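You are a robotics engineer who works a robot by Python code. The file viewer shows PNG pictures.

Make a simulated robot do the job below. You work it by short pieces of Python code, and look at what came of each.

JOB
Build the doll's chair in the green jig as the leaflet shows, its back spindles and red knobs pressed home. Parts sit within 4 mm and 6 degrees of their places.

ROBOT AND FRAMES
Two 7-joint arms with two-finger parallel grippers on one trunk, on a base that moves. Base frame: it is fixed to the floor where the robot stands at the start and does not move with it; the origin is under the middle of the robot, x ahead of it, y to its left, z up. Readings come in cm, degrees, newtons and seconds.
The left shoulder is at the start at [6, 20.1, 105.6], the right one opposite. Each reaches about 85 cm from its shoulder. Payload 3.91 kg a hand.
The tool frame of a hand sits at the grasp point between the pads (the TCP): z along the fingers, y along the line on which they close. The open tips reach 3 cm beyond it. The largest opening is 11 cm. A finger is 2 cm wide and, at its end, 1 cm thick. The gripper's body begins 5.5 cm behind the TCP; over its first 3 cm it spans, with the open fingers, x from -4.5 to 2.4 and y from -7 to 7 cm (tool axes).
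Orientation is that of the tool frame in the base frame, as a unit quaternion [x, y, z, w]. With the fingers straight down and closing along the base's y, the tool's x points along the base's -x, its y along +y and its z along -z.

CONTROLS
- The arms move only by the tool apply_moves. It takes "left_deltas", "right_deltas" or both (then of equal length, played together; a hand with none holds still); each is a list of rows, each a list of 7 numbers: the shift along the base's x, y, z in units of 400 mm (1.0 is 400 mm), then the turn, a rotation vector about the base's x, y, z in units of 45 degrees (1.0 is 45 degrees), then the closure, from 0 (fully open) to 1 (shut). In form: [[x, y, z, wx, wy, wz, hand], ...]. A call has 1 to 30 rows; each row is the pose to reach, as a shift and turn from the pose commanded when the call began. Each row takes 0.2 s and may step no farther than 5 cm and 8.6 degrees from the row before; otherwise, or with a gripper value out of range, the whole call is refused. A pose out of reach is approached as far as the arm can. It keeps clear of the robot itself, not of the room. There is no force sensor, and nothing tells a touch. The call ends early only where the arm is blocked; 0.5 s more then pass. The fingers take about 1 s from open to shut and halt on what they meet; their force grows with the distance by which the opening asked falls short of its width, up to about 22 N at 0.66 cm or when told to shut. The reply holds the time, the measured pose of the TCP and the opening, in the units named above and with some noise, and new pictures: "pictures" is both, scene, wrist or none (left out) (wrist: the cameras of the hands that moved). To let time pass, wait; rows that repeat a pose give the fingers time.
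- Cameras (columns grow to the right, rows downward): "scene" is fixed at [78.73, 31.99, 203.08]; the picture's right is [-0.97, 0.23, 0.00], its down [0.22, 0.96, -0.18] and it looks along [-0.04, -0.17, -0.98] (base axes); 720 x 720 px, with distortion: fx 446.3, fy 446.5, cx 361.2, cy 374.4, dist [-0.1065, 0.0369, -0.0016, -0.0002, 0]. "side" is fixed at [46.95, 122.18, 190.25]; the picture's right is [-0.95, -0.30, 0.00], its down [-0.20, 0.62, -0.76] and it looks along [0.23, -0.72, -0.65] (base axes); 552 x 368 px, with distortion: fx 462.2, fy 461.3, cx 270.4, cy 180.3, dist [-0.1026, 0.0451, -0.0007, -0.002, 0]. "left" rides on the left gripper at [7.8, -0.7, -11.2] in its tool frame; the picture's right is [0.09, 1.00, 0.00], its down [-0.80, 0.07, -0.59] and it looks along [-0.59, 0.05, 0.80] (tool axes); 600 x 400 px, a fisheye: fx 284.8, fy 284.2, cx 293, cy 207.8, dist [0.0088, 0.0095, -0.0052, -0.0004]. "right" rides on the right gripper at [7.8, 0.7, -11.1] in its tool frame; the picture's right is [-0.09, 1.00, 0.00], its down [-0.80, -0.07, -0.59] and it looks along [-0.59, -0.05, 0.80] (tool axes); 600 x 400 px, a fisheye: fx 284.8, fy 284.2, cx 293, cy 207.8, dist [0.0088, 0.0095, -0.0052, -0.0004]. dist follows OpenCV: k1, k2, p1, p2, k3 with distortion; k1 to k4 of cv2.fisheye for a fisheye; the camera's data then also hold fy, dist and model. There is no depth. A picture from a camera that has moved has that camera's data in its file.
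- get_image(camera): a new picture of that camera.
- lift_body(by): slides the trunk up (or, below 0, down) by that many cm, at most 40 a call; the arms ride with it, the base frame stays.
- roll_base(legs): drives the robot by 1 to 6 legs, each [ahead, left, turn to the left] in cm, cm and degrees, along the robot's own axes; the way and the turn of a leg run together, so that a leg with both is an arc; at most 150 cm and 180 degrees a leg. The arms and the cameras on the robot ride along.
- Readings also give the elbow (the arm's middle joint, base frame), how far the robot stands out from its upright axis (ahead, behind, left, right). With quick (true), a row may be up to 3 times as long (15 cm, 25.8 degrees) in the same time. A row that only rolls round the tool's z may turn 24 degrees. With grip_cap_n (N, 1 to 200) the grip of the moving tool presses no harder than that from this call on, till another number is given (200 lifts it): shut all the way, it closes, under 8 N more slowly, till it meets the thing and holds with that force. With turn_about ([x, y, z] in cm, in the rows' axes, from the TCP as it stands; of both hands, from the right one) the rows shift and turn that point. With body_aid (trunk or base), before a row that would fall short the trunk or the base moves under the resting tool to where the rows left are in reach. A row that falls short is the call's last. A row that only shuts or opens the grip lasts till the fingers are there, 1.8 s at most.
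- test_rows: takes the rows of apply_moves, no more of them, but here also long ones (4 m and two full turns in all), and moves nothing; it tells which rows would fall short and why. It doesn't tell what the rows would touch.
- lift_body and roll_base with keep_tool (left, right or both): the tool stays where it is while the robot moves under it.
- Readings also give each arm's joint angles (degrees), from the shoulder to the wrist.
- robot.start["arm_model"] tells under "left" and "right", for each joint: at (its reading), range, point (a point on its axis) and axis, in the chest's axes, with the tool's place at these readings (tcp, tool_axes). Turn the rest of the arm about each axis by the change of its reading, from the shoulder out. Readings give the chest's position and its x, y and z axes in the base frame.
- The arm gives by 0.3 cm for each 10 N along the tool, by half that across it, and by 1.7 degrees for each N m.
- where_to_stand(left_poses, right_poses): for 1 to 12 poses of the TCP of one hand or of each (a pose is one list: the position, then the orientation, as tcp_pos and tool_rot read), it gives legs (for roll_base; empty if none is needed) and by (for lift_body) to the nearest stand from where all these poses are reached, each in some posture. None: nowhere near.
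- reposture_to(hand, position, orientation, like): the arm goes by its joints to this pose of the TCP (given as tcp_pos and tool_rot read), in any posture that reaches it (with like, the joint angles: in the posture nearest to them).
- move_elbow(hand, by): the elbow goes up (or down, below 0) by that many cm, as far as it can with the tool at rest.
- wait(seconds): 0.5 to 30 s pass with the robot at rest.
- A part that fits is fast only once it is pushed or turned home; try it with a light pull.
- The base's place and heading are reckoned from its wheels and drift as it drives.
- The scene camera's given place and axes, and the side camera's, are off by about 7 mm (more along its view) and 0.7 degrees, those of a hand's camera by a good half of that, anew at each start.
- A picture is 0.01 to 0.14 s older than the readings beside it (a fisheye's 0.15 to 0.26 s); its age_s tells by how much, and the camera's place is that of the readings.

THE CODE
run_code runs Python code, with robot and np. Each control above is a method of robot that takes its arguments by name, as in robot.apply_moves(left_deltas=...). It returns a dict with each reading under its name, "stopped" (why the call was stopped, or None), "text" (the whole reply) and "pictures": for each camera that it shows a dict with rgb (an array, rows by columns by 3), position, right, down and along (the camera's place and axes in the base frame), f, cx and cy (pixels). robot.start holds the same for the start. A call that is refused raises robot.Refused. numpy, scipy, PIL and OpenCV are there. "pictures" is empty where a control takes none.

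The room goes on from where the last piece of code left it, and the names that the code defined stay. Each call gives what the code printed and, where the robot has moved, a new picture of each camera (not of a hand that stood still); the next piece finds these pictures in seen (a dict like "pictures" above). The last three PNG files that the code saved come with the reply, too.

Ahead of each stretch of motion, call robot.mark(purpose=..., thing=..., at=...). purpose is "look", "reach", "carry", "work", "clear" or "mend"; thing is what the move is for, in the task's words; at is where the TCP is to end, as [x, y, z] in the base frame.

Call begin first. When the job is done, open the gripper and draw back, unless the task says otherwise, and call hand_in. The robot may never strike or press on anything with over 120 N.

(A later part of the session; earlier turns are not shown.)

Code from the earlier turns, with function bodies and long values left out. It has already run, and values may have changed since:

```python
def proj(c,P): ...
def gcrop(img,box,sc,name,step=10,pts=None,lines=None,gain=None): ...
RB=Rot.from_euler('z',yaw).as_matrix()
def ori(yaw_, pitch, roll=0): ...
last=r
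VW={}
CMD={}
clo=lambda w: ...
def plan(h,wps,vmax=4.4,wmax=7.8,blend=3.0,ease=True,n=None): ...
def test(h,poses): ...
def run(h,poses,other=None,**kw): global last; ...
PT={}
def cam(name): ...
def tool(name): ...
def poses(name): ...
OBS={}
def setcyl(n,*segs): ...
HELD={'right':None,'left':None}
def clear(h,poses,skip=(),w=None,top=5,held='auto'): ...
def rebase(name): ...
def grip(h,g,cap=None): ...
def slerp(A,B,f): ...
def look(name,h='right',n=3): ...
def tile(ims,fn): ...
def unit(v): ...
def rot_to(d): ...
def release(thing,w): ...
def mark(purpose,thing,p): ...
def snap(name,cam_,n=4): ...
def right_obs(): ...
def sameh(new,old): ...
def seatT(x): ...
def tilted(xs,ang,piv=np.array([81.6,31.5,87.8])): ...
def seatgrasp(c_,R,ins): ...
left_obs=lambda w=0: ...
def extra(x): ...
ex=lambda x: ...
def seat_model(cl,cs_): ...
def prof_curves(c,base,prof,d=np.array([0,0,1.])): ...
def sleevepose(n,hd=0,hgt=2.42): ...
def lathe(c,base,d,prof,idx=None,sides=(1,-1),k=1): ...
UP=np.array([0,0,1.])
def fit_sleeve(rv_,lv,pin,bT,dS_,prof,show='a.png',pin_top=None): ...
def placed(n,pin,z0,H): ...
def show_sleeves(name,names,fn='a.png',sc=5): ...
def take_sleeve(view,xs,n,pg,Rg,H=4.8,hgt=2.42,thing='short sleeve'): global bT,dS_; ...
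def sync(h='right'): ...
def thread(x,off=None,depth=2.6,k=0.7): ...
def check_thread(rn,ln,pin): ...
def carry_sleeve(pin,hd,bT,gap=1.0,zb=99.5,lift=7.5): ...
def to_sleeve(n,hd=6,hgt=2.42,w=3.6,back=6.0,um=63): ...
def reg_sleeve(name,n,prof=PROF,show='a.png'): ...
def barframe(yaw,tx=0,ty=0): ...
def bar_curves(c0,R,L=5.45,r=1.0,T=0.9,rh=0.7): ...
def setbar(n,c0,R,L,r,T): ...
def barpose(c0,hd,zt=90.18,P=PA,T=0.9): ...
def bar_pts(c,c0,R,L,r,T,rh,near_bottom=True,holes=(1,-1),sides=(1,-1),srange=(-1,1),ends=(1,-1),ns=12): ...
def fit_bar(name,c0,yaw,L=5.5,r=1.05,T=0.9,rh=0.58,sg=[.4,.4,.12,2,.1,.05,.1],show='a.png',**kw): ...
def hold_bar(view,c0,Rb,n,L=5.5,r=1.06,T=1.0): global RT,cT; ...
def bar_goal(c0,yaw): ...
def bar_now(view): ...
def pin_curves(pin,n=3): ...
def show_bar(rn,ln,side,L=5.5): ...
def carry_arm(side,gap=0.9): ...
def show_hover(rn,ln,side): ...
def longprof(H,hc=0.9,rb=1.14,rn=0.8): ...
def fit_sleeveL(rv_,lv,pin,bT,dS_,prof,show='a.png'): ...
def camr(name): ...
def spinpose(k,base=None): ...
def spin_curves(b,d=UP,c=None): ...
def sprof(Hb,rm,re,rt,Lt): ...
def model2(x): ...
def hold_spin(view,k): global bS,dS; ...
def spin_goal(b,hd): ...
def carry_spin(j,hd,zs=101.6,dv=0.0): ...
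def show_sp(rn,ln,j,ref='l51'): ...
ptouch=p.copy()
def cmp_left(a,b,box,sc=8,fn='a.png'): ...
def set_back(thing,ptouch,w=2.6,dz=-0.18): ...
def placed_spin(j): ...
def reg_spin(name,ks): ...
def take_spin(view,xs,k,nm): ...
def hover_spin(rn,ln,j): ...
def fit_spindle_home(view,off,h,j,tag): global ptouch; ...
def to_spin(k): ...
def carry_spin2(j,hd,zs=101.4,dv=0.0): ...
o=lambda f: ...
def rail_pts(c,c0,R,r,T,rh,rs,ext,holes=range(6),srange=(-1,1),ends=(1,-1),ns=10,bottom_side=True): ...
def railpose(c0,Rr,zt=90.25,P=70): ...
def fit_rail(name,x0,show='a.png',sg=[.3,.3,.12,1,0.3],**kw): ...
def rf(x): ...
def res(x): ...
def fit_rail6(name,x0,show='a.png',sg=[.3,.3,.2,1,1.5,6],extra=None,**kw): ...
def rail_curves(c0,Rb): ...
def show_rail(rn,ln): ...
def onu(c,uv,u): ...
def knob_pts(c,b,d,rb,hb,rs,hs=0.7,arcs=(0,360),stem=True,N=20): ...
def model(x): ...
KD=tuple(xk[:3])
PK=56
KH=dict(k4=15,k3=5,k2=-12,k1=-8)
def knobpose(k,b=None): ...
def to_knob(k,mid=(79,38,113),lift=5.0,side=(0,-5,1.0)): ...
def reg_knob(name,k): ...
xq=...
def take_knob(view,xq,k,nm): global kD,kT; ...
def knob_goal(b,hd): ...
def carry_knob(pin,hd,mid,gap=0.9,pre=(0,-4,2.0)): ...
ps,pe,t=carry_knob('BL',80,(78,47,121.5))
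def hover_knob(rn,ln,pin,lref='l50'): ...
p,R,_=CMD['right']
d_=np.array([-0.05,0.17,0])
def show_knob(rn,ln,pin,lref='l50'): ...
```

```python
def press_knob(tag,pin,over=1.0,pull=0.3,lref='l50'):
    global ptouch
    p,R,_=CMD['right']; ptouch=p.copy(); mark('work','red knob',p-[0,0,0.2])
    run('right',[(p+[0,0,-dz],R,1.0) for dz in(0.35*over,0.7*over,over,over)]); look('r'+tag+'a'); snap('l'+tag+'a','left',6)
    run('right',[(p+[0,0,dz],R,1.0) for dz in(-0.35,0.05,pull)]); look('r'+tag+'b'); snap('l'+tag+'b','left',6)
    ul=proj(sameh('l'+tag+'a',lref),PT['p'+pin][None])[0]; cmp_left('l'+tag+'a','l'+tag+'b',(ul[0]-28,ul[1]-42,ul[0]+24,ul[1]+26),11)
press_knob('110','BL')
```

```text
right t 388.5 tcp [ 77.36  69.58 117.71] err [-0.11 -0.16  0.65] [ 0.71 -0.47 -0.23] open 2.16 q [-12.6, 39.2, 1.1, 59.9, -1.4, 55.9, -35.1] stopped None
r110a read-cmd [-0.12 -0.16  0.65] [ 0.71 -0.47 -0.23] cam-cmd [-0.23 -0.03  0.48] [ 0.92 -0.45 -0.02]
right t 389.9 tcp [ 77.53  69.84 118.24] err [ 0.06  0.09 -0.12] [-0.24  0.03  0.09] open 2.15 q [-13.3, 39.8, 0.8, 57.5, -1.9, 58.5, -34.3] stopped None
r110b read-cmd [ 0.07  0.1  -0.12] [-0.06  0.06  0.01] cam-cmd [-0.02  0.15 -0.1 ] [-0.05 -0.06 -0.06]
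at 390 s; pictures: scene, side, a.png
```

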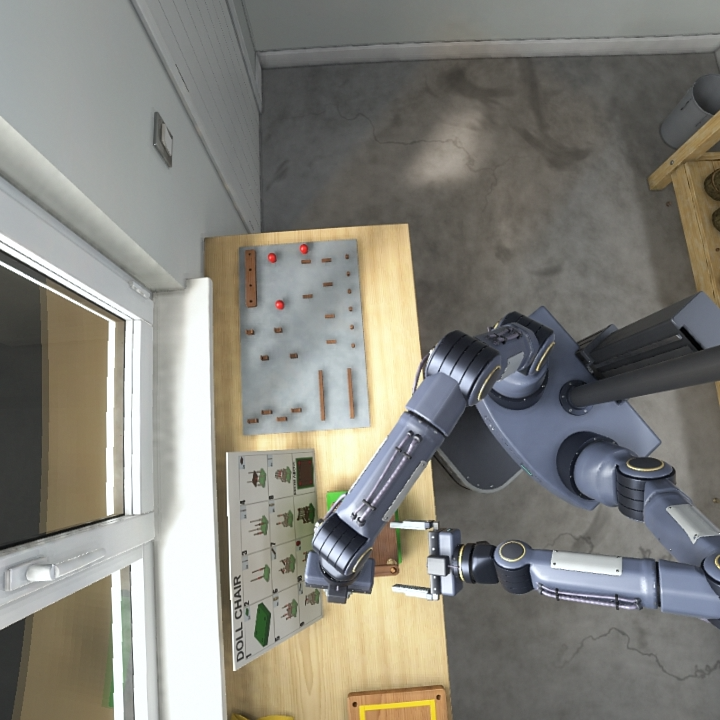

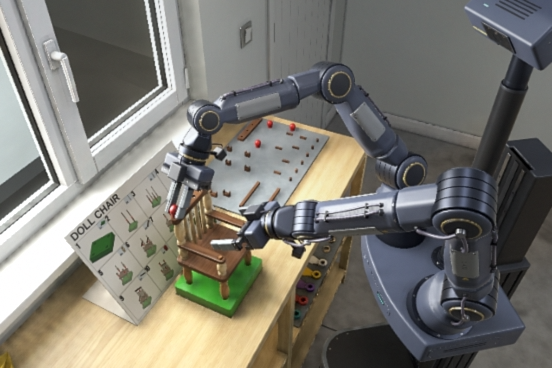

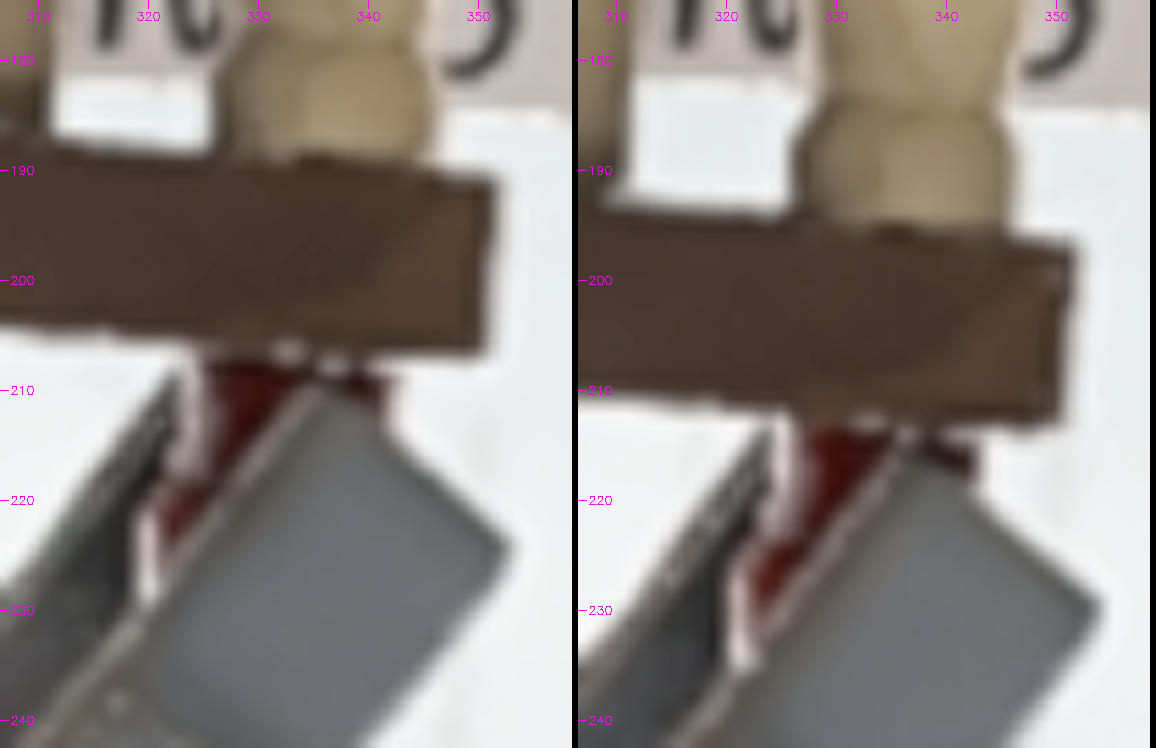

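```python
def set_back_knob(dz,w=3.6):
    p,R,_=CMD['right']; run('right',[(p+[0,0,-0.6*dz],R,1.0),(p+[0,0,-dz],R,1.0)]); release('red knob',w)
def placed_knob(pin): P=PT['p'+pin]; setcyl('kn'+pin,(P-[0,0,1.0],P+[0,0,2.0],1.13))
set_back_knob(0.55); placed_knob('BL'); look('r111'); snap('l68','left',6); rebase('r111')
cmp_left('l65','l68',(175,165,365,245),4,'b.png')
ps,pg,t=to_knob('k3',mid=(81,38,114),lift=4.0,side=(0,-6,1.5))
```

```text
right t 391.0 tcp [ 77.51  69.78 117.79] err [ 0.04  0.04 -0.02] [-0.14 -0.13 -0.21] open 2.15 q [-13.0, 39.8, 0.9, 58.4, -1.8, 57.5, -34.6] stopped None
right t 391.9 tcp [ 77.51  69.72 117.59] err [ 0.04 -0.02 -0.22] [-0.08 -0.07 -0.1 ] open 3.56 q [-12.9, 39.9, 0.9, 58.5, -1.7, 57.4, -34.6] stopped None
r111 read-cmd [ 0.03 -0.02 -0.2 ] [-0.08 -0.07 -0.1 ] cam-cmd [ 0.04  0.1  -0.24] [ 0.12 -0.04 -0.06]
clear: [(('finger', 'mat'), np.float64(0.59), 19), (('finger', 'knBL'), np.float64(0.65), 0), (('finger', 'k3'), np.float64(0.67), 19), (('finger', 'legjBL'), np.float64(1.27), 0), (('finger', 'bench'), np.float64(1.35), 19), (('finger', 'rail'), np.float64(1.39), 0), (('finger', 'ps3'), np.float64(2.47), 0), (('finger', 'legjBR'), np.float64(2.51), 4)] rows 20
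every row is in reach
at 392 s; pictures: scene, right, side, b.png
```

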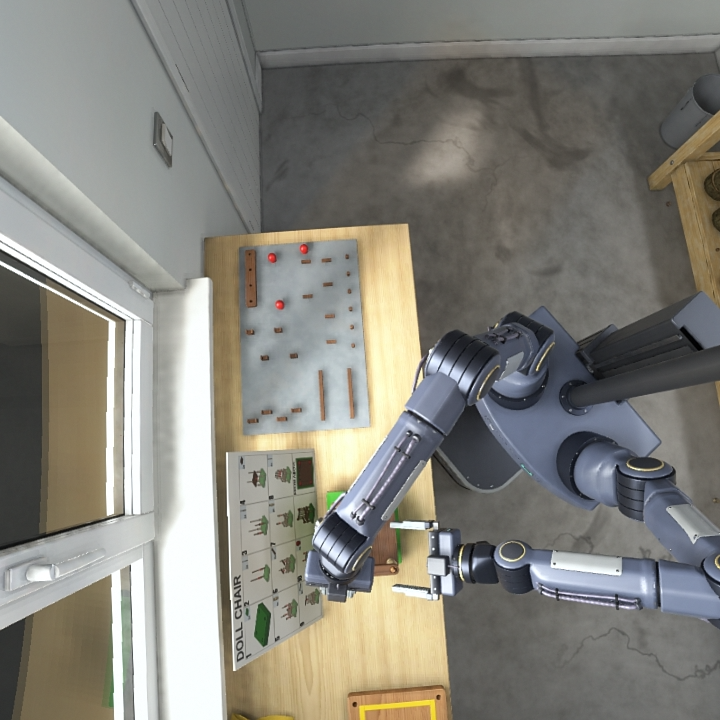

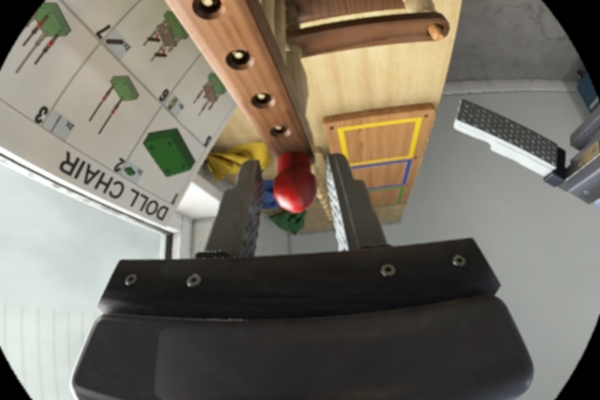

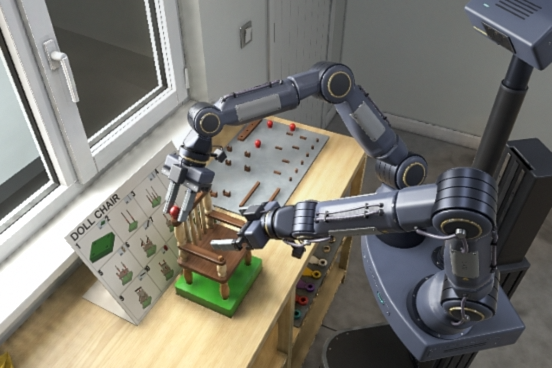

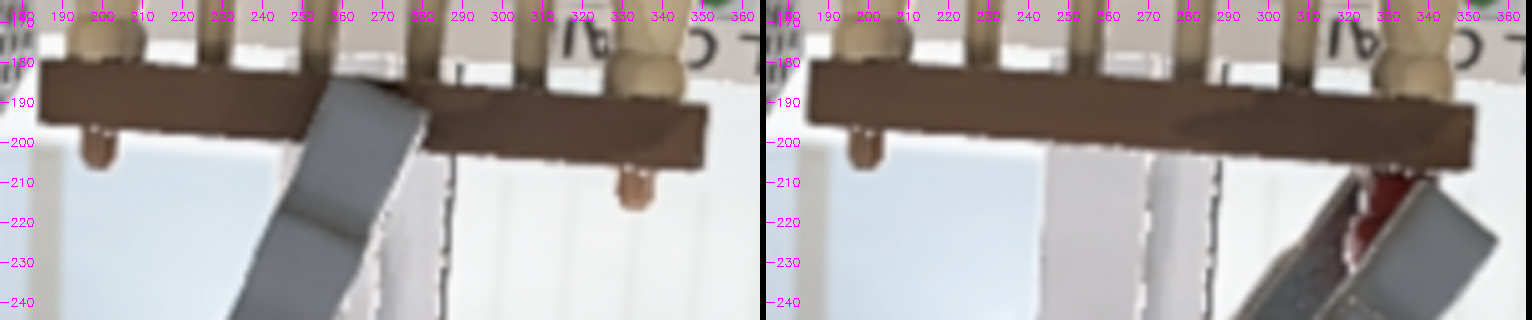

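```python
mark('reach','red knob',pg); run('right',ps); look('r112'); xq=reg_knob('r112','k3'); snap('l69','left',8)
gcrop(VW['l69']['rgb'],(300,180,365,250),11,'b.png',gain=0.7);
```

```text
right t 397.3 tcp [88.18  6.01 94.41] err [ 0.11 -0.04  0.05] [ 0.05  0.15 -0.16] open 3.56 q [51.8, 27.8, -11.8, 91.9, 45.0, 19.1, -72.2] stopped None
r112 read-cmd [ 0.11 -0.05  0.05] [ 0.05  0.15 -0.16] cam-cmd [ 0.13  0.1  -0.  ] [ 0.03  0.01 -0.13]
fit [90.91  6.25 86.95] sd [0.07 0.01 0.05] [(31, 0.22)]
at 398 s; pictures: scene, right, side, a.png, b.png
```

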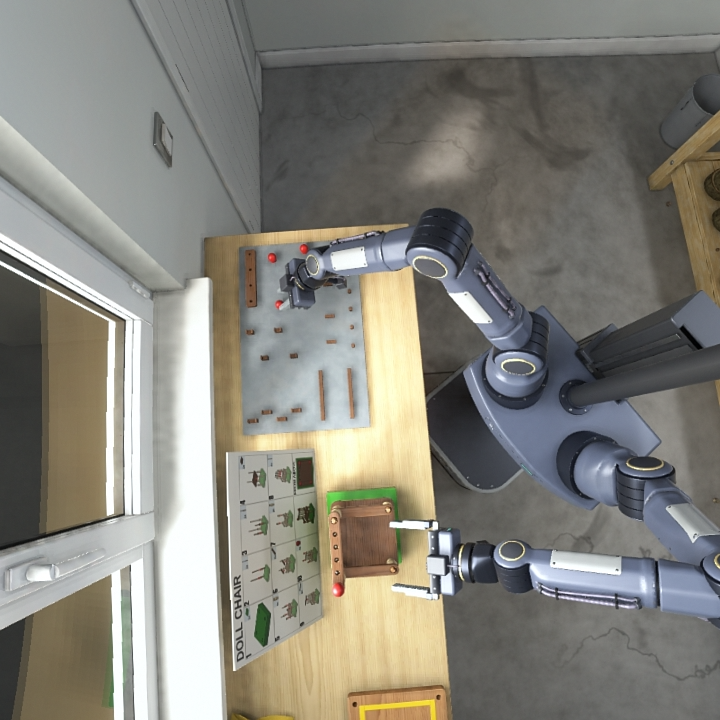

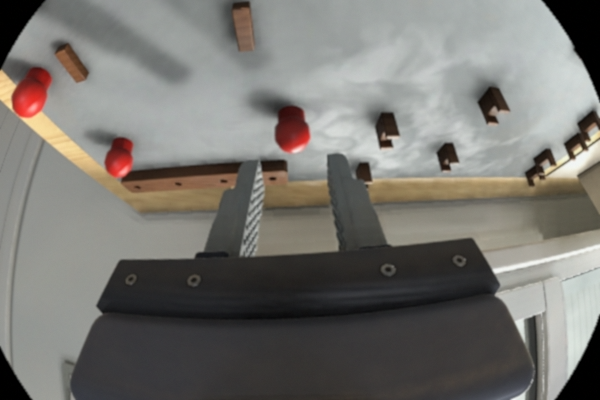

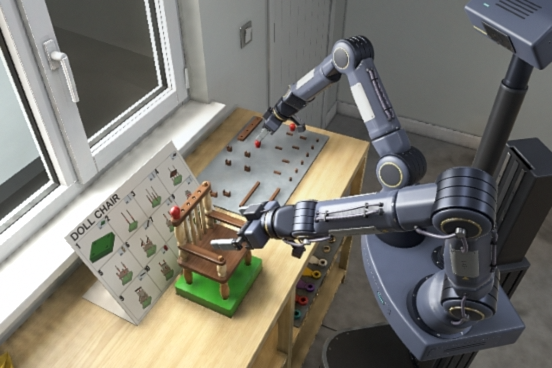

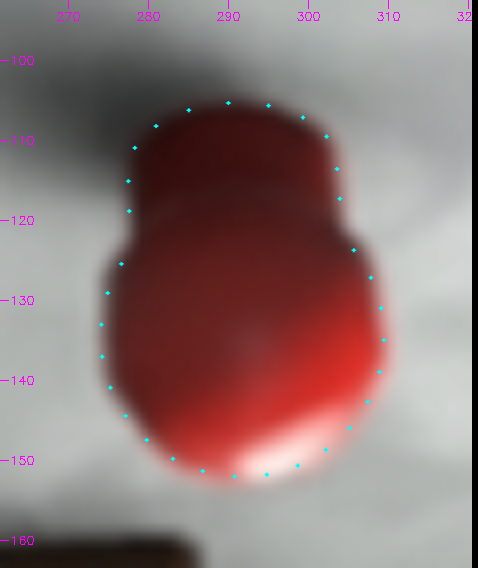

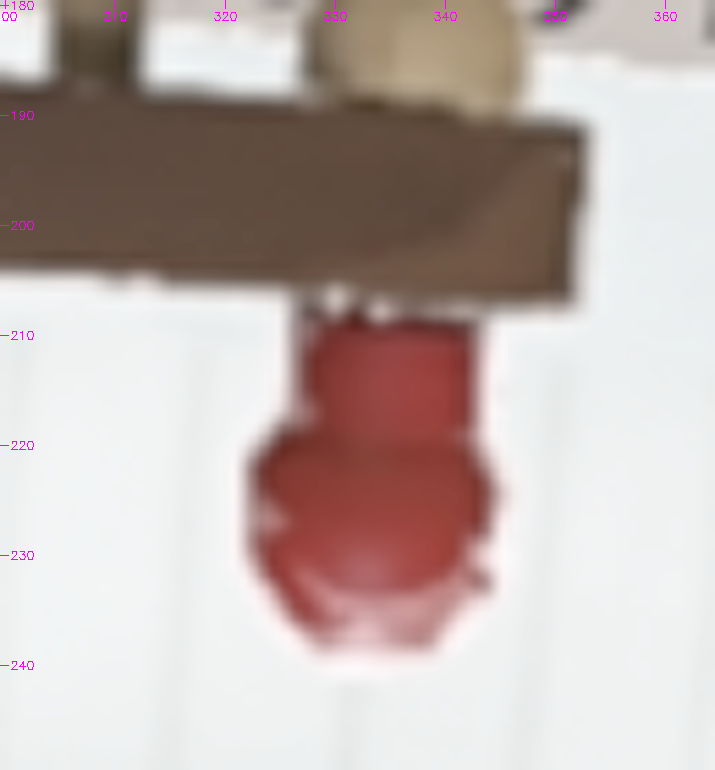

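```python
take_knob('r112',xq,'k3','r113')
ps,pe,t=carry_knob('BR',80,(78,40,120))
print(len(ps),pe)
```

```text
clear: [(('finger', 'mat'), np.float64(0.62), 2), (('finger', 'k3'), np.float64(0.62), 2), (('finger', 'bench'), np.float64(1.38), 2), (('finger', 'cradles'), np.float64(3.11), 2)] rows 3
right t 398.8 tcp [89.77  6.14 90.4 ] err [ 0.02 -0.01 -0.02] [ 0.05  0.15 -0.16] open 3.56 q [54.3, 34.2, -8.5, 88.4, 49.4, 16.1, -76.9] stopped None
right t 399.5 tcp [89.81  6.12 90.45] err [ 0.06 -0.02  0.03] [0.04 0.04 0.31] open 2.17 q [54.9, 34.2, -7.8, 88.4, 49.6, 16.1, -77.7] stopped None
r113 read-cmd [ 0.06 -0.02  0.03] [0.04 0.04 0.31] cam-cmd [-0.05  0.17 -0.07] [ 0.02 -0.12  0.21]
ball in tool [0.   0.   2.08]
clear: [(('held', 'legjBR'), np.float64(0.99), 15), (('finger', 'legjBR'), np.float64(1.67), 15), (('held', 'rail'), np.float64(1.94), 15), (('finger', 'rail'), np.float64(2.52), 15), (('held', 'ps0'), np.float64(2.75), 15), (('held', 'mat'), np.float64(3.03), 0)] rows 16
every row is in reach
clear: [(('finger', 'legjBR'), np.float64(0.53), 1), (('finger', 'rail'), np.float64(0.57), 1), (('finger', 'ps0'), np.float64(2.03), 1), (('finger', 'lBR'), np.float64(2.05), 1), (('finger', 'ps1'), np.float64(3.69), 1)] rows 2
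17 [ 77.6   57.34 117.94]
at 400 s; pictures: scene, right, side
```

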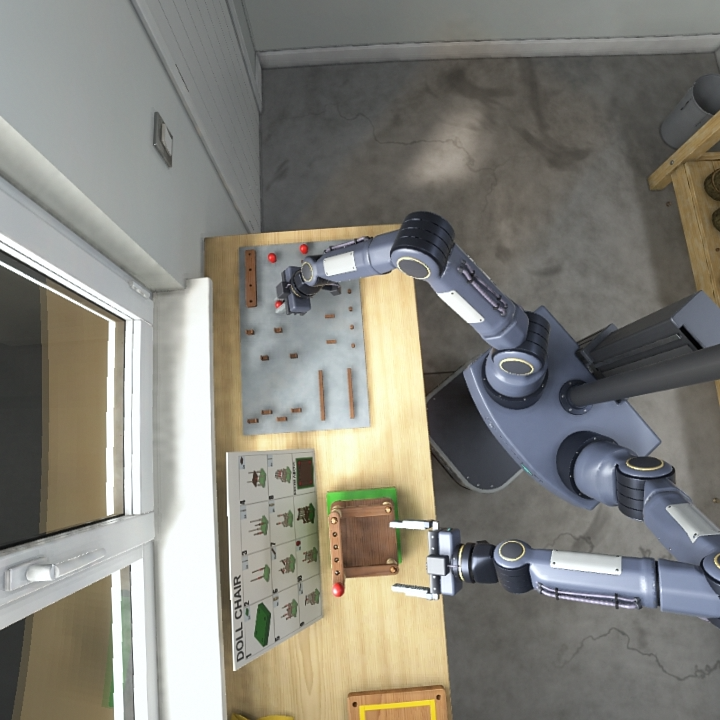

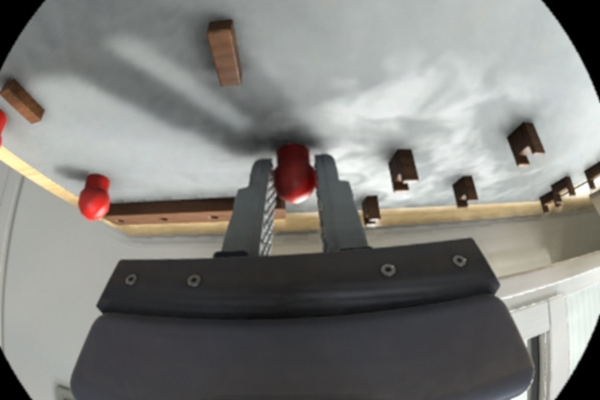

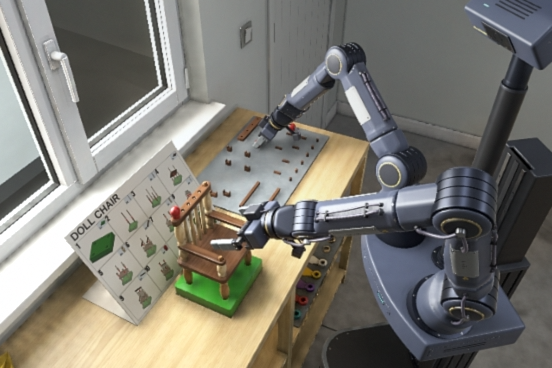

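```python
mark('carry','red knob',pe); run('right',ps); hover_knob('r114','l70','BR')
```

```text
right t 403.9 tcp [ 77.47  57.29 119.65] err [-0.12 -0.05 -0.24] [-0.02 -0.22 -0.02] open 2.17 q [-1.0, 22.8, 5.1, 75.2, 0.6, 57.9, -43.6] stopped None
r114 read-cmd [-0.11 -0.05 -0.25] [-0.02 -0.22 -0.02] cam-cmd [-0.22  0.24 -0.14] [ 0.13 -0.26 -0.04]
base - pin [-0.15  0.1   0.71] tilt [-0.24 -0.06]
right pin/base/ball [[289.0, 139.3], [292.6, 150.3], [294.3, 180.0]] left [[202.5, 207.3], [202.8, 215.2], [202.2, 234.6]]
at 404 s; pictures: scene, right, side, a.png
```

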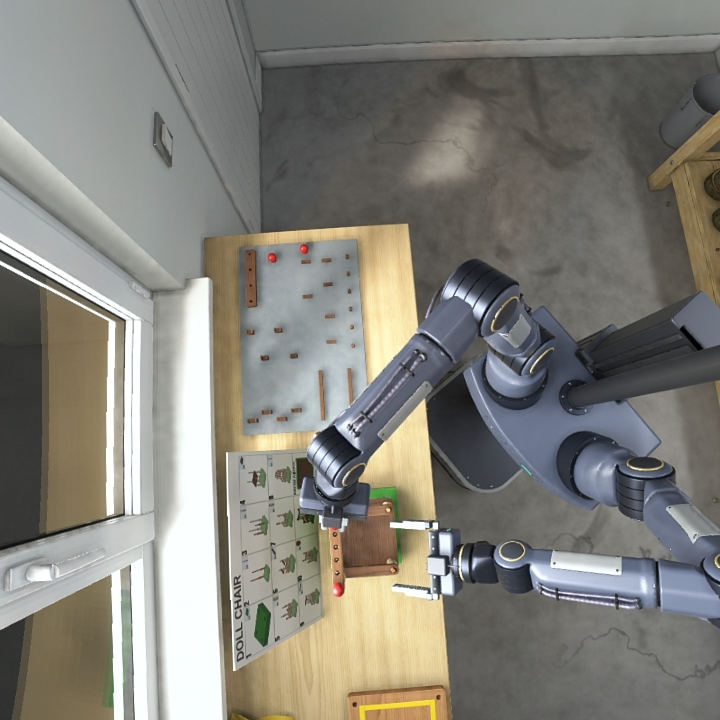

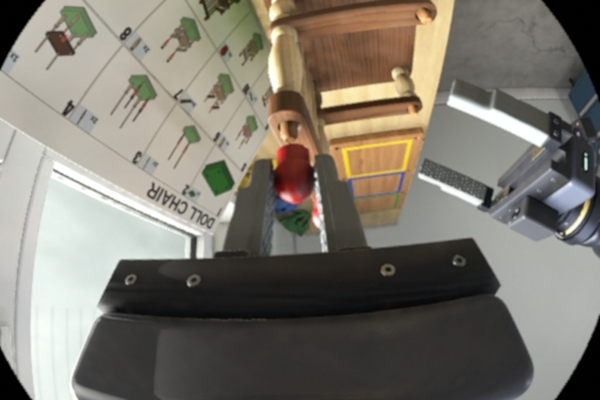

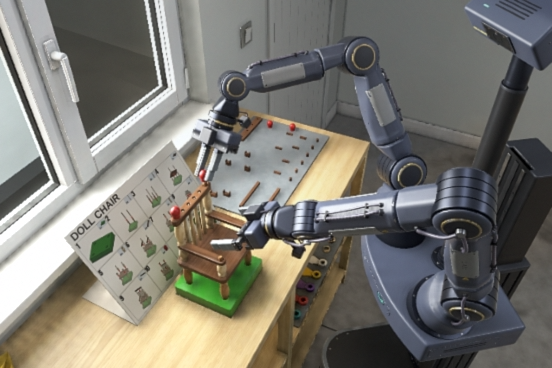

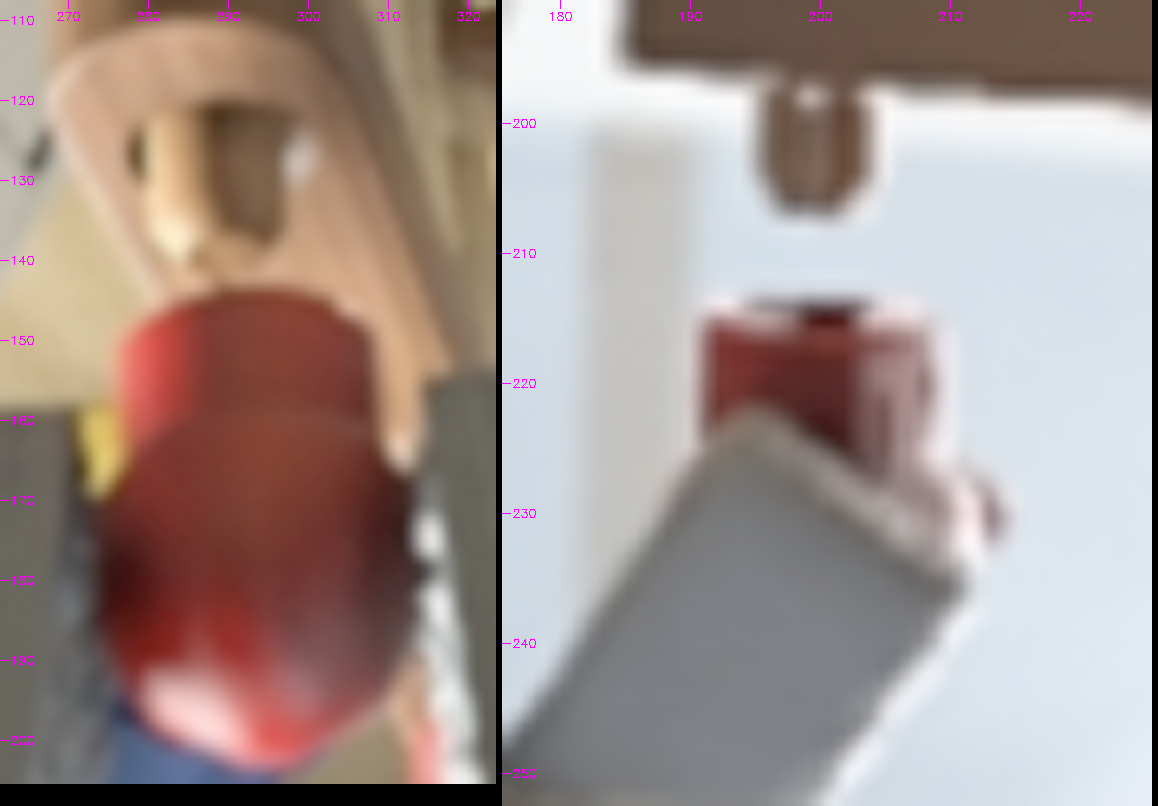

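```python
p,R,_=CMD['right']; d=np.array([0.14,-0.13,0])
ps=[(p+d*k+[0,0,-dz],R,1.0) for k,dz in((1,0.25),(1,0.55),(1,0.95),(1,1.4),(1,1.85))]
mark('carry','red knob',ps[-1][0]); run('right',ps); look('r115'); snap('l71','left',6); show_knob('r115','l71','BR')
```

```text
right t 405.7 tcp [ 77.66  57.02 118.2 ] err [-0.08 -0.19  0.16] [ 0.06 -0.3  -0.04] open 2.17 q [0.0, 23.1, 5.2, 77.4, 1.2, 55.4, -44.9] stopped None
r115 read-cmd [-0.07 -0.18  0.16] [ 0.06 -0.3  -0.04] cam-cmd [-0.15 -0.02  0.11] [ 0.23 -0.23 -0.12]
at 406 s; pictures: scene, right, side, a.png
```

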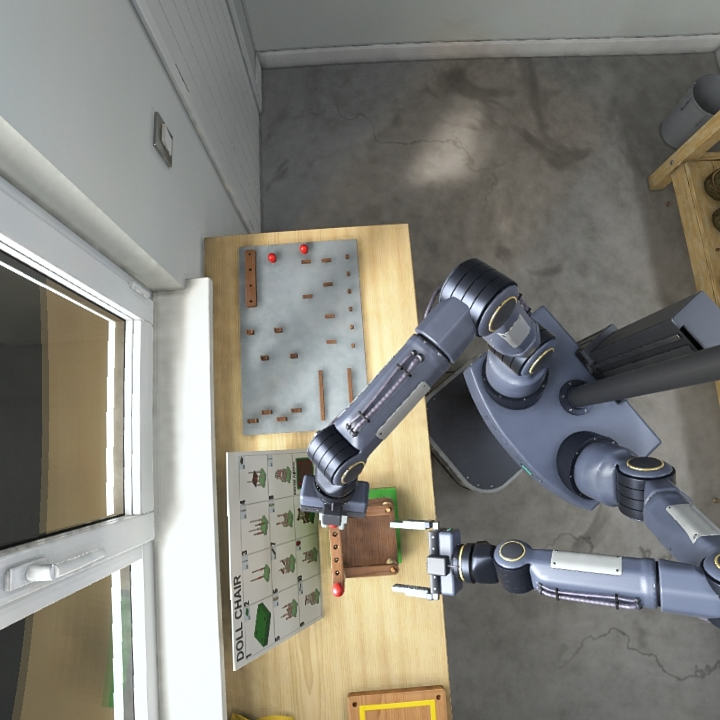

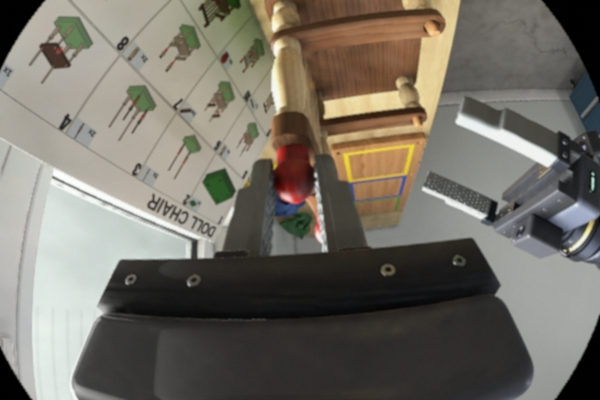

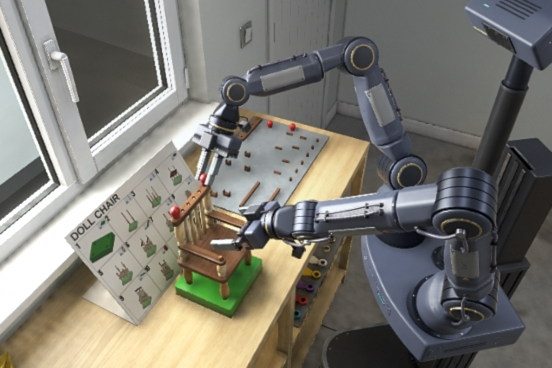

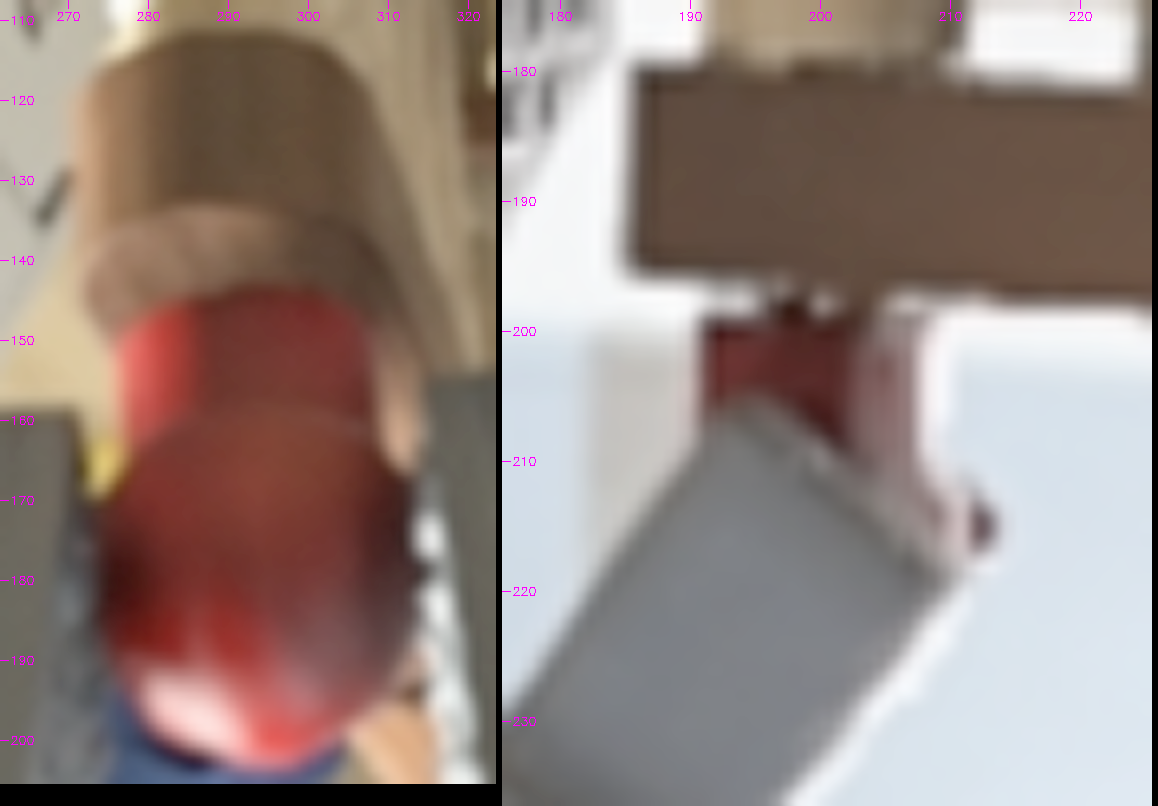

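```python
press_knob('116','BR',over=1.0,pull=0.12)
```

```text
right t 407.2 tcp [ 77.72  57.03 117.77] err [-0.02 -0.18  0.73] [ 0.6  -0.63 -0.07] open 2.18 q [0.6, 23.0, 5.4, 78.4, 1.7, 53.9, -45.8] stopped None
r116a read-cmd [-0.02 -0.18  0.73] [ 0.6  -0.63 -0.07] cam-cmd [-0.13  0.02  0.78] [ 0.86 -0.76 -0.08]
right t 408.7 tcp [ 77.57  57.11 118.19] err [-0.16 -0.09  0.03] [-0.09 -0.3  -0.05] open 2.17 q [-0.1, 22.8, 5.1, 77.6, 1.0, 55.4, -44.8] stopped None
r116b read-cmd [-0.16 -0.09  0.05] [-0.04 -0.24  0.07] cam-cmd [-0.33  0.02  0.15] [ 0.05 -0.33 -0.02]
at 409 s; pictures: scene, side, a.png
```

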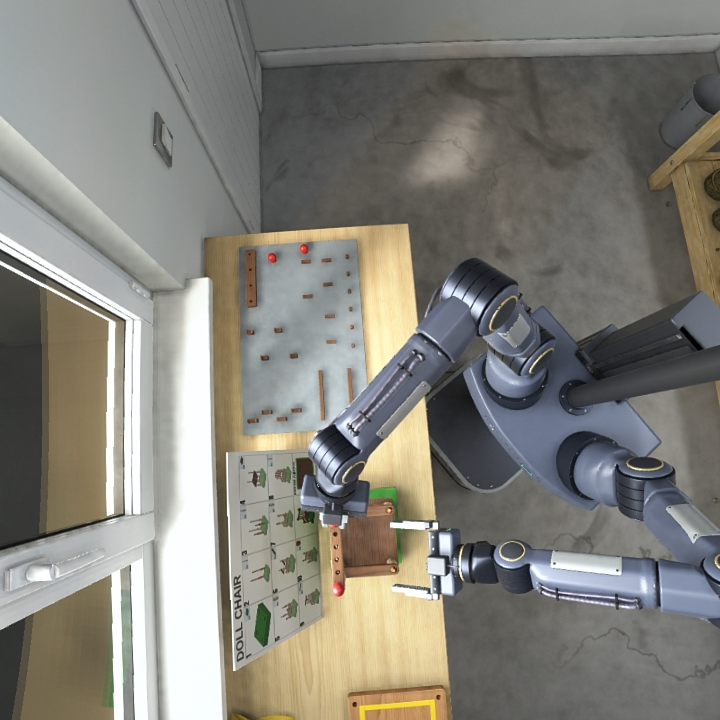

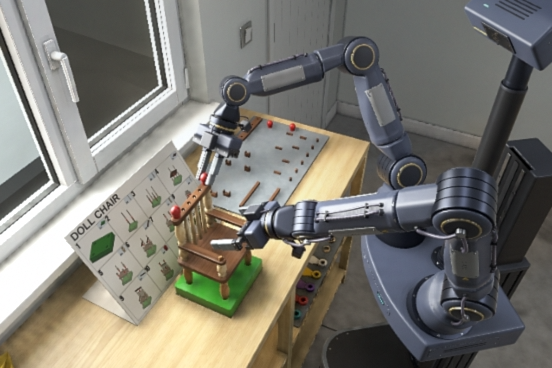

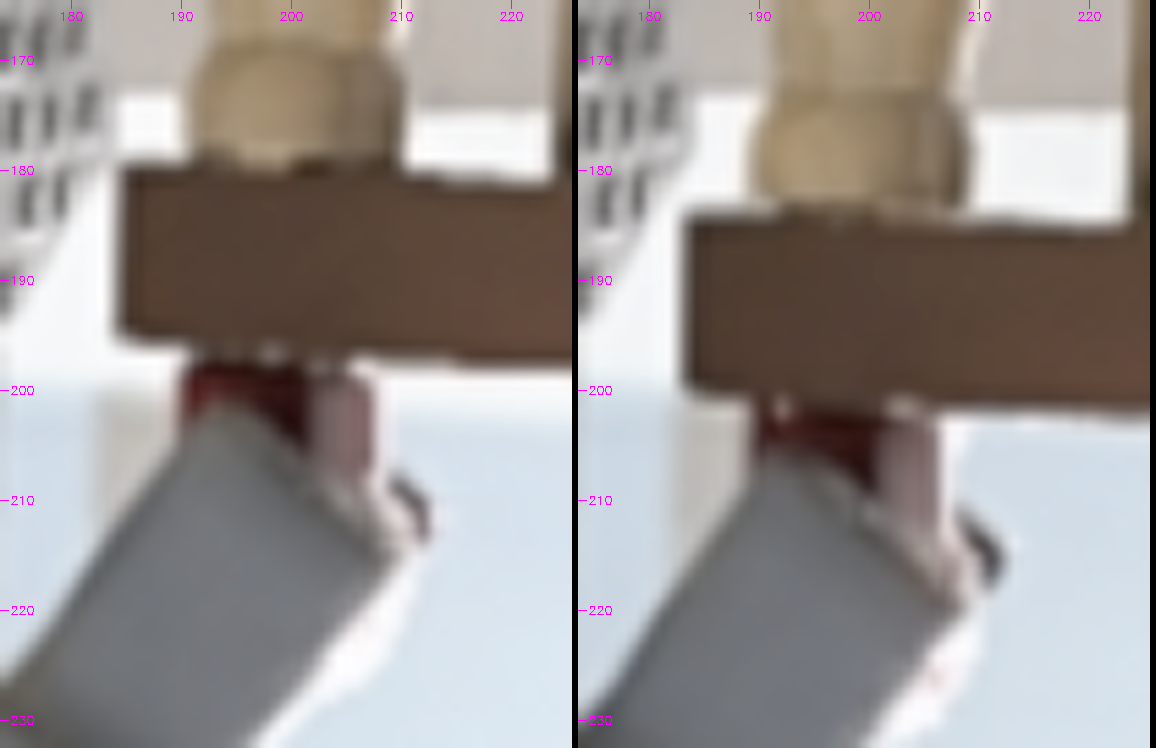

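```python
set_back_knob(0.45); placed_knob('BR')
ps,pg,t=to_knob('k2',mid=(78,36,113))
pl,Rl,gl=CMD['left']
pls=plan('left',[(pl+[-6,0,-1],Rl),(pl+[-12,-1.5,-5],Rl)],vmax=2.0,blend=2.0); print(len(ps),len(pls),test('left',pls))
```

```text
right t 409.8 tcp [ 77.67  57.13 117.84] err [-0.07 -0.08  0.13] [-0.02 -0.22 -0.02] open 2.17 q [0.2, 23.1, 5.2, 77.9, 1.2, 55.0, -45.1] stopped None
right t 410.6 tcp [ 77.67  57.02 117.77] err [-0.07 -0.19  0.06] [-0.01 -0.06  0.03] open 3.65 q [0.4, 23.1, 5.2, 78.0, 1.3, 54.9, -45.3] stopped None
clear: [(('finger', 'sups'), np.float64(0.29), 20), (('finger', 'knBR'), np.float64(0.51), 0), (('finger', 'mat'), np.float64(0.59), 20), (('finger', 'k2'), np.float64(0.67), 20), (('finger', 'legjBR'), np.float64(1.26), 0), (('finger', 'bench'), np.float64(1.35), 20), (('finger', 'rail'), np.float64(1.54), 0), (('finger', 'lBR'), np.float64(2.95), 0)] rows 21
every row is in reach
20 8 every row is in reach
at 411 s; pictures: scene, right, side
```

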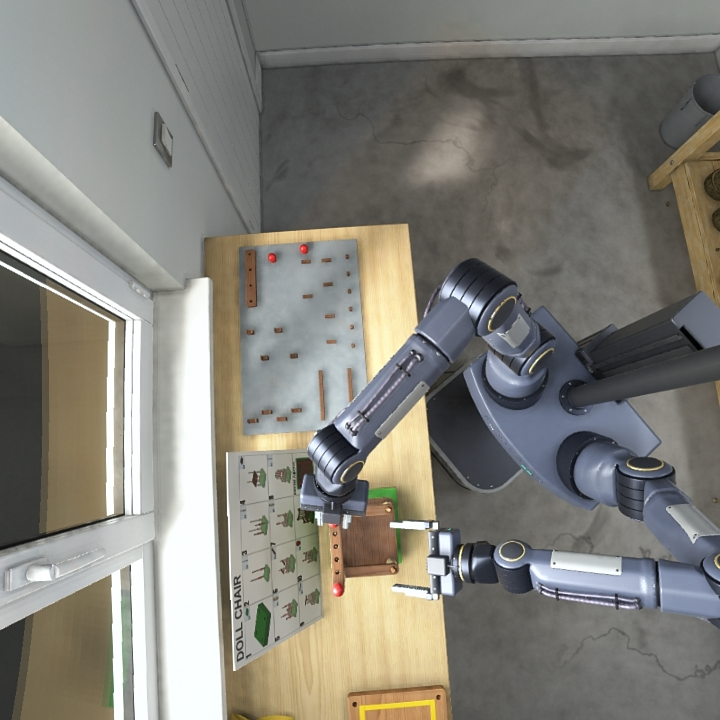

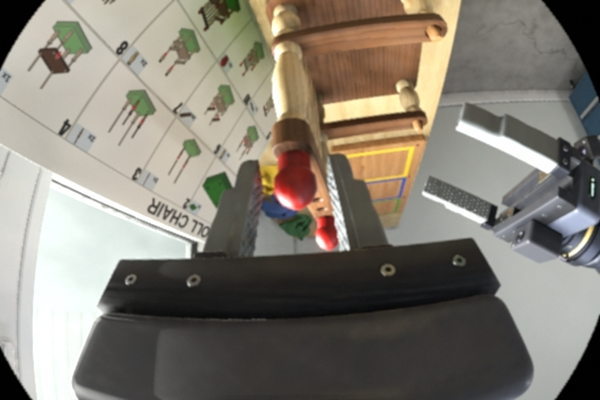

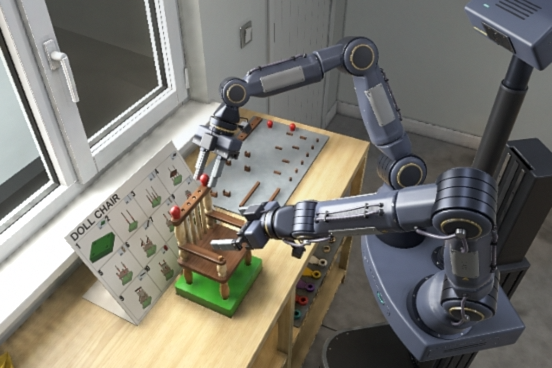

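```python
print(last['text'][:1800])
print(RB)
print([k for k in OBS])
for hd in(-30,-20,-12,-5,5):
    KH['k2']=hd; pg_,Rg_=knobpose('k2'); print(hd,end=' '); clear('right',[(pg_,Rg_,clo(3.6))],w=3.6,top=2,held=None); print(test('right',[(pg_,Rg_,clo(3.6))]) if 0 else '')
KH['k2']=-12
```

```text
clock: 410.6
left_tcp_pos: [74.55, 54.88, 113.45]
left_tool_rot: [0.087, 0.866, -0.049, 0.49]
left_opening: 10.98
left_joint angles: [-27.7, 25.5, -1.3, 109.2, 15.0, -3.4, -34.9]
left_elbow: [31.88, 64.64, 141.44]
right_tcp_pos: [86.11, 43.55, 117.84]
right_tool_rot: [-0.553, 0.78, 0.169, 0.239]
right_opening: 3.65
right_joint angles: [0.4, 23.1, 5.2, 78.0, 1.3, 54.9, -45.3]
right_elbow: [56.48, 14.98, 139.64]
right joints allow a turn about the tool's z of: [240.0, -160.0]
trunk travel left (down, up): [-54.9, 4.1]
robot x, y, heading: [26.0, 34.43, 26.1]
stands out: [62.0, 28.7, 30.9, 37.5]
chest position: [25.83, 34.35, 110.47]
chest axes: [[0.8971, 0.4419, -0.0019], [-0.4419, 0.8971, 0.0004], [0.0019, 0.0005, 1.0]]
[[ 0.99  0.16  0.  ]
 [-0.16  0.99 -0.  ]
 [-0.    0.    1.  ]]
['bench', 'mat', 'sill', 'wall', 'leaflet', 'jig', 'k1', 'k2', 'legjBL', 'legjBR', 'legjFL', 'legjFR', 'seatP', 'sBL', 'sBR', 'sFL', 'sFR', 'stubs', 'aL', 'aR', 'lBL', 'lBR', 'holder', 'lefthand', 'ps3', 'ps2', 'ps1', 'ps0', 'sups', 'rail', 'cradles', 'knBL', 'knBR']
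-30 clear: [(('finger', 'sups'), np.float64(0.43), 0), (('finger', 'mat'), np.float64(0.59), 0)] rows 1

-20 clear: [(('finger', 'sups'), np.float64(0.32), 0), (('finger', 'mat'), np.float64(0.59), 0)] rows 1

-12 clear: [(('finger', 'sups'), np.float64(0.29), 0), (('finger', 'mat'), np.float64(0.59), 0)] rows 1

-5 clear: [(('finger', 'sups'), np.float64(0.29), 0), (('finger', 'mat'), np.float64(0.59), 0)] rows 1

5 clear: [(('finger', 'sups'), np.float64(0.32), 0), (('finger', 'mat'), np.float64(0.59), 0)] rows 1
at 411 s; pictures: none, as the robot has not moved
```

```python
ps,pg,t=to_knob('k2',mid=(78,36,113))
ps=[(p,R,g if i<8 else clo(3.25)) for i,(p,R,g) in enumerate(ps)]
oth=[tuple(CMD['left'])]*2+pls; oth=oth+[oth[-1]]*(len(ps)-len(oth))
mark('reach','red knob',pg); run('right',ps,other=oth); left_obs(11)
look('r117'); snap('l72','left',6)
xq=reg_knob('r117','k2'); print(xq)
```

```text
clear: [(('finger', 'sups'), np.float64(0.29), 20), (('finger', 'knBR'), np.float64(0.51), 0), (('finger', 'mat'), np.float64(0.59), 20), (('finger', 'k2'), np.float64(0.67), 20), (('finger', 'legjBR'), np.float64(1.26), 0), (('finger', 'bench'), np.float64(1.35), 20), (('finger', 'rail'), np.float64(1.54), 0), (('finger', 'lBR'), np.float64(2.95), 0)] rows 21
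every row is in reach
right t 415.3 tcp [80.89 -8.98 94.32] err [-0.28 -0.41 -0.04] [-0.14  0.16 -0.24] open 3.29 q [55.9, 29.5, -31.6, 89.8, 68.8, 29.2, -86.2] stopped None
left t 415.3 tcp [ 52.36  64.82 108.24] err [-0.14  0.02 -0.16] [ 0.18  0.01 -0.13] open 10.98 q [-10.5, 15.3, 13.2, 135.4, 3.5, -18.8, -28.4] stopped None
r117 read-cmd [-0.23 -0.35  0.  ] [-0.25  0.16 -0.28] cam-cmd [-0.22 -0.21 -0.04] [-0.17 -0.04 -0.11]
fit [83.79 -9.23 86.84] sd [0.08 0.02 0.06] [(31, 0.23)]
[83.79 -9.23 86.84]
at 416 s; pictures: scene, right, left, side, a.png
```

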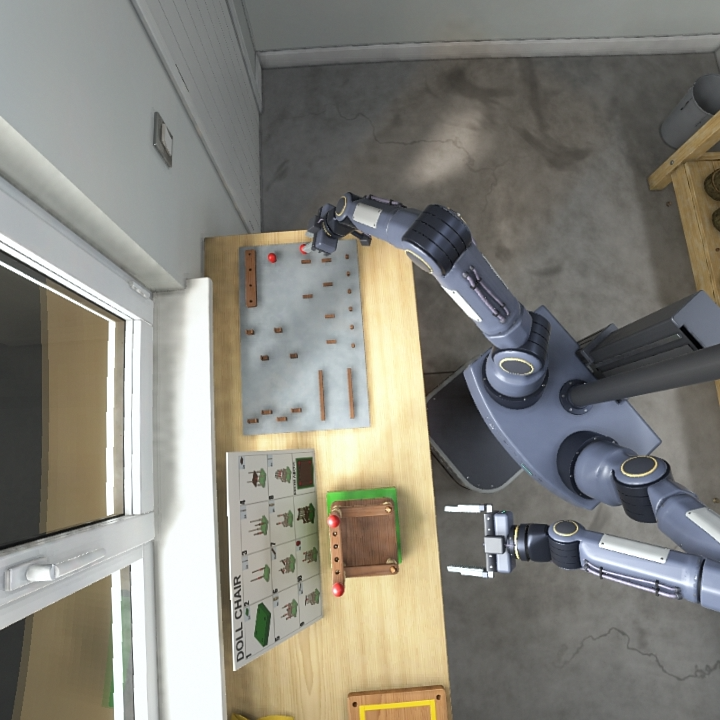

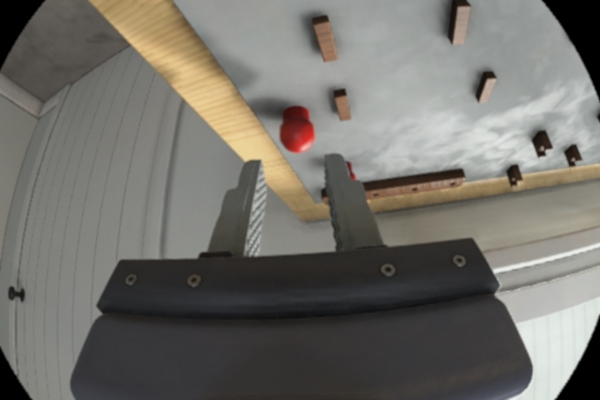

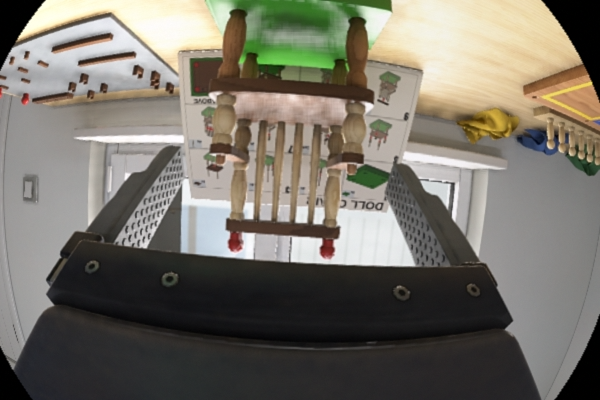

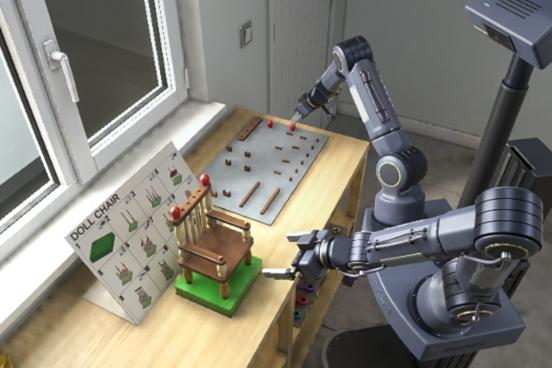

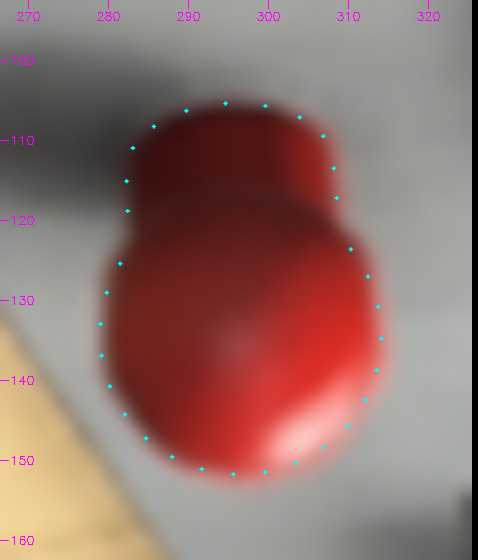

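```python
take_knob('r117',xq,'k2','r118')
for hd in(70,80,90):
    print('hd',hd); ps,pe,t=carry_knob('FL',hd,(68,42,116),pre=(0,-4,2.5))
cl=cam('l72'); print(proj(cl,np.array([PT[k] for k in('pFL','pFR','pBL','pBR')])))
gcrop(cl['rgb'],(200,60,390,270),5,'b.png',gain=0.7)
```

```text
clear: [(('finger', 'sups'), np.float64(0.37), 2), (('finger', 'k2'), np.float64(0.53), 1), (('finger', 'mat'), np.float64(0.59), 2), (('finger', 'bench'), np.float64(1.35), 2)] rows 3
right t 417.5 tcp [82.64 -8.9  90.29] err [ 0.12  0.05 -0.11] [ 0.19  0.15 -0.15] open 3.26 q [58.8, 35.6, -27.7, 86.4, 73.8, 27.3, -90.1] stopped None
right t 418.2 tcp [82.67 -8.92 90.29] err [ 0.15  0.04 -0.11] [ 0.27  0.26 -0.01] open 2.17 q [58.7, 35.7, -27.8, 86.2, 73.6, 27.4, -89.7] stopped None
r118 read-cmd [ 0.15  0.04 -0.11] [ 0.27  0.26 -0.01] cam-cmd [-0.06  0.16 -0.12] [-0.02  0.15 -0.17]
ball in tool [-0.05  0.    1.99]
hd 70
clear: [(('held', 'legjFL'), np.float64(0.83), 20), (('finger', 'legjFL'), np.float64(1.43), 20), (('held', 'aL'), np.float64(1.74), 20), (('finger', 'aL'), np.float64(2.22), 20), (('finger', 'sups'), np.float64(2.86), 0), (('held', 'mat'), np.float64(3.14), 0)] rows 21
every row is in reach
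clear: [(('finger', 'aL'), np.float64(0.27), 1), (('finger', 'legjFL'), np.float64(0.55), 1), (('finger', 'sFL'), np.float64(2.27), 1), (('body', 'rail'), np.float64(5.44), 1), (('finger', 'seatP'), np.float64(5.95), 1)] rows 2
hd 80
clear: [(('held', 'legjFL'), np.float64(0.83), 20), (('finger', 'legjFL'), np.float64(1.43), 20), (('held', 'aL'), np.float64(1.74), 20), (('finger', 'aL'), np.float64(2.22), 20), (('finger', 'sups'), np.float64(2.85), 0), (('held', 'mat'), np.float64(3.14), 0)] rows 21
every row is in reach
clear: [(('finger', 'aL'), np.float64(0.27), 1), (('finger', 'legjFL'), np.float64(0.55), 1), (('finger', 'sFL'), np.float64(2.27), 1), (('body', 'rail'), np.float64(4.8), 1), (('body', 'knBL'), np.float64(5.51), 0)] rows 2
hd 90
clear: [(('held', 'legjFL'), np.float64(0.83), 20), (('finger', 'legjFL'), np.float64(1.43), 20), (('held', 'aL'), np.float64(1.74), 20), (('finger', 'aL'), np.float64(2.22), 20), (('finger', 'sups'), np.float64(2.85), 0), (('held', 'mat'), np.float64(3.14), 0)] rows 21
every row is in reach
clear: [(('finger', 'aL'), np.float64(0.27), 1), (('finger', 'legjFL'), np.float64(0.54), 1), (('finger', 'sFL'), np.float64(2.27), 1), (('body', 'rail'), np.float64(4.32), 1), (('body', 'knBL'), np.float64(4.67), 0)] rows 2
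[[352.19 173.58]
 [222.33 164.25]
 [328.6  243.96]
 [237.97 237.2 ]]
at 418 s; pictures: scene, right, side, b.png
```

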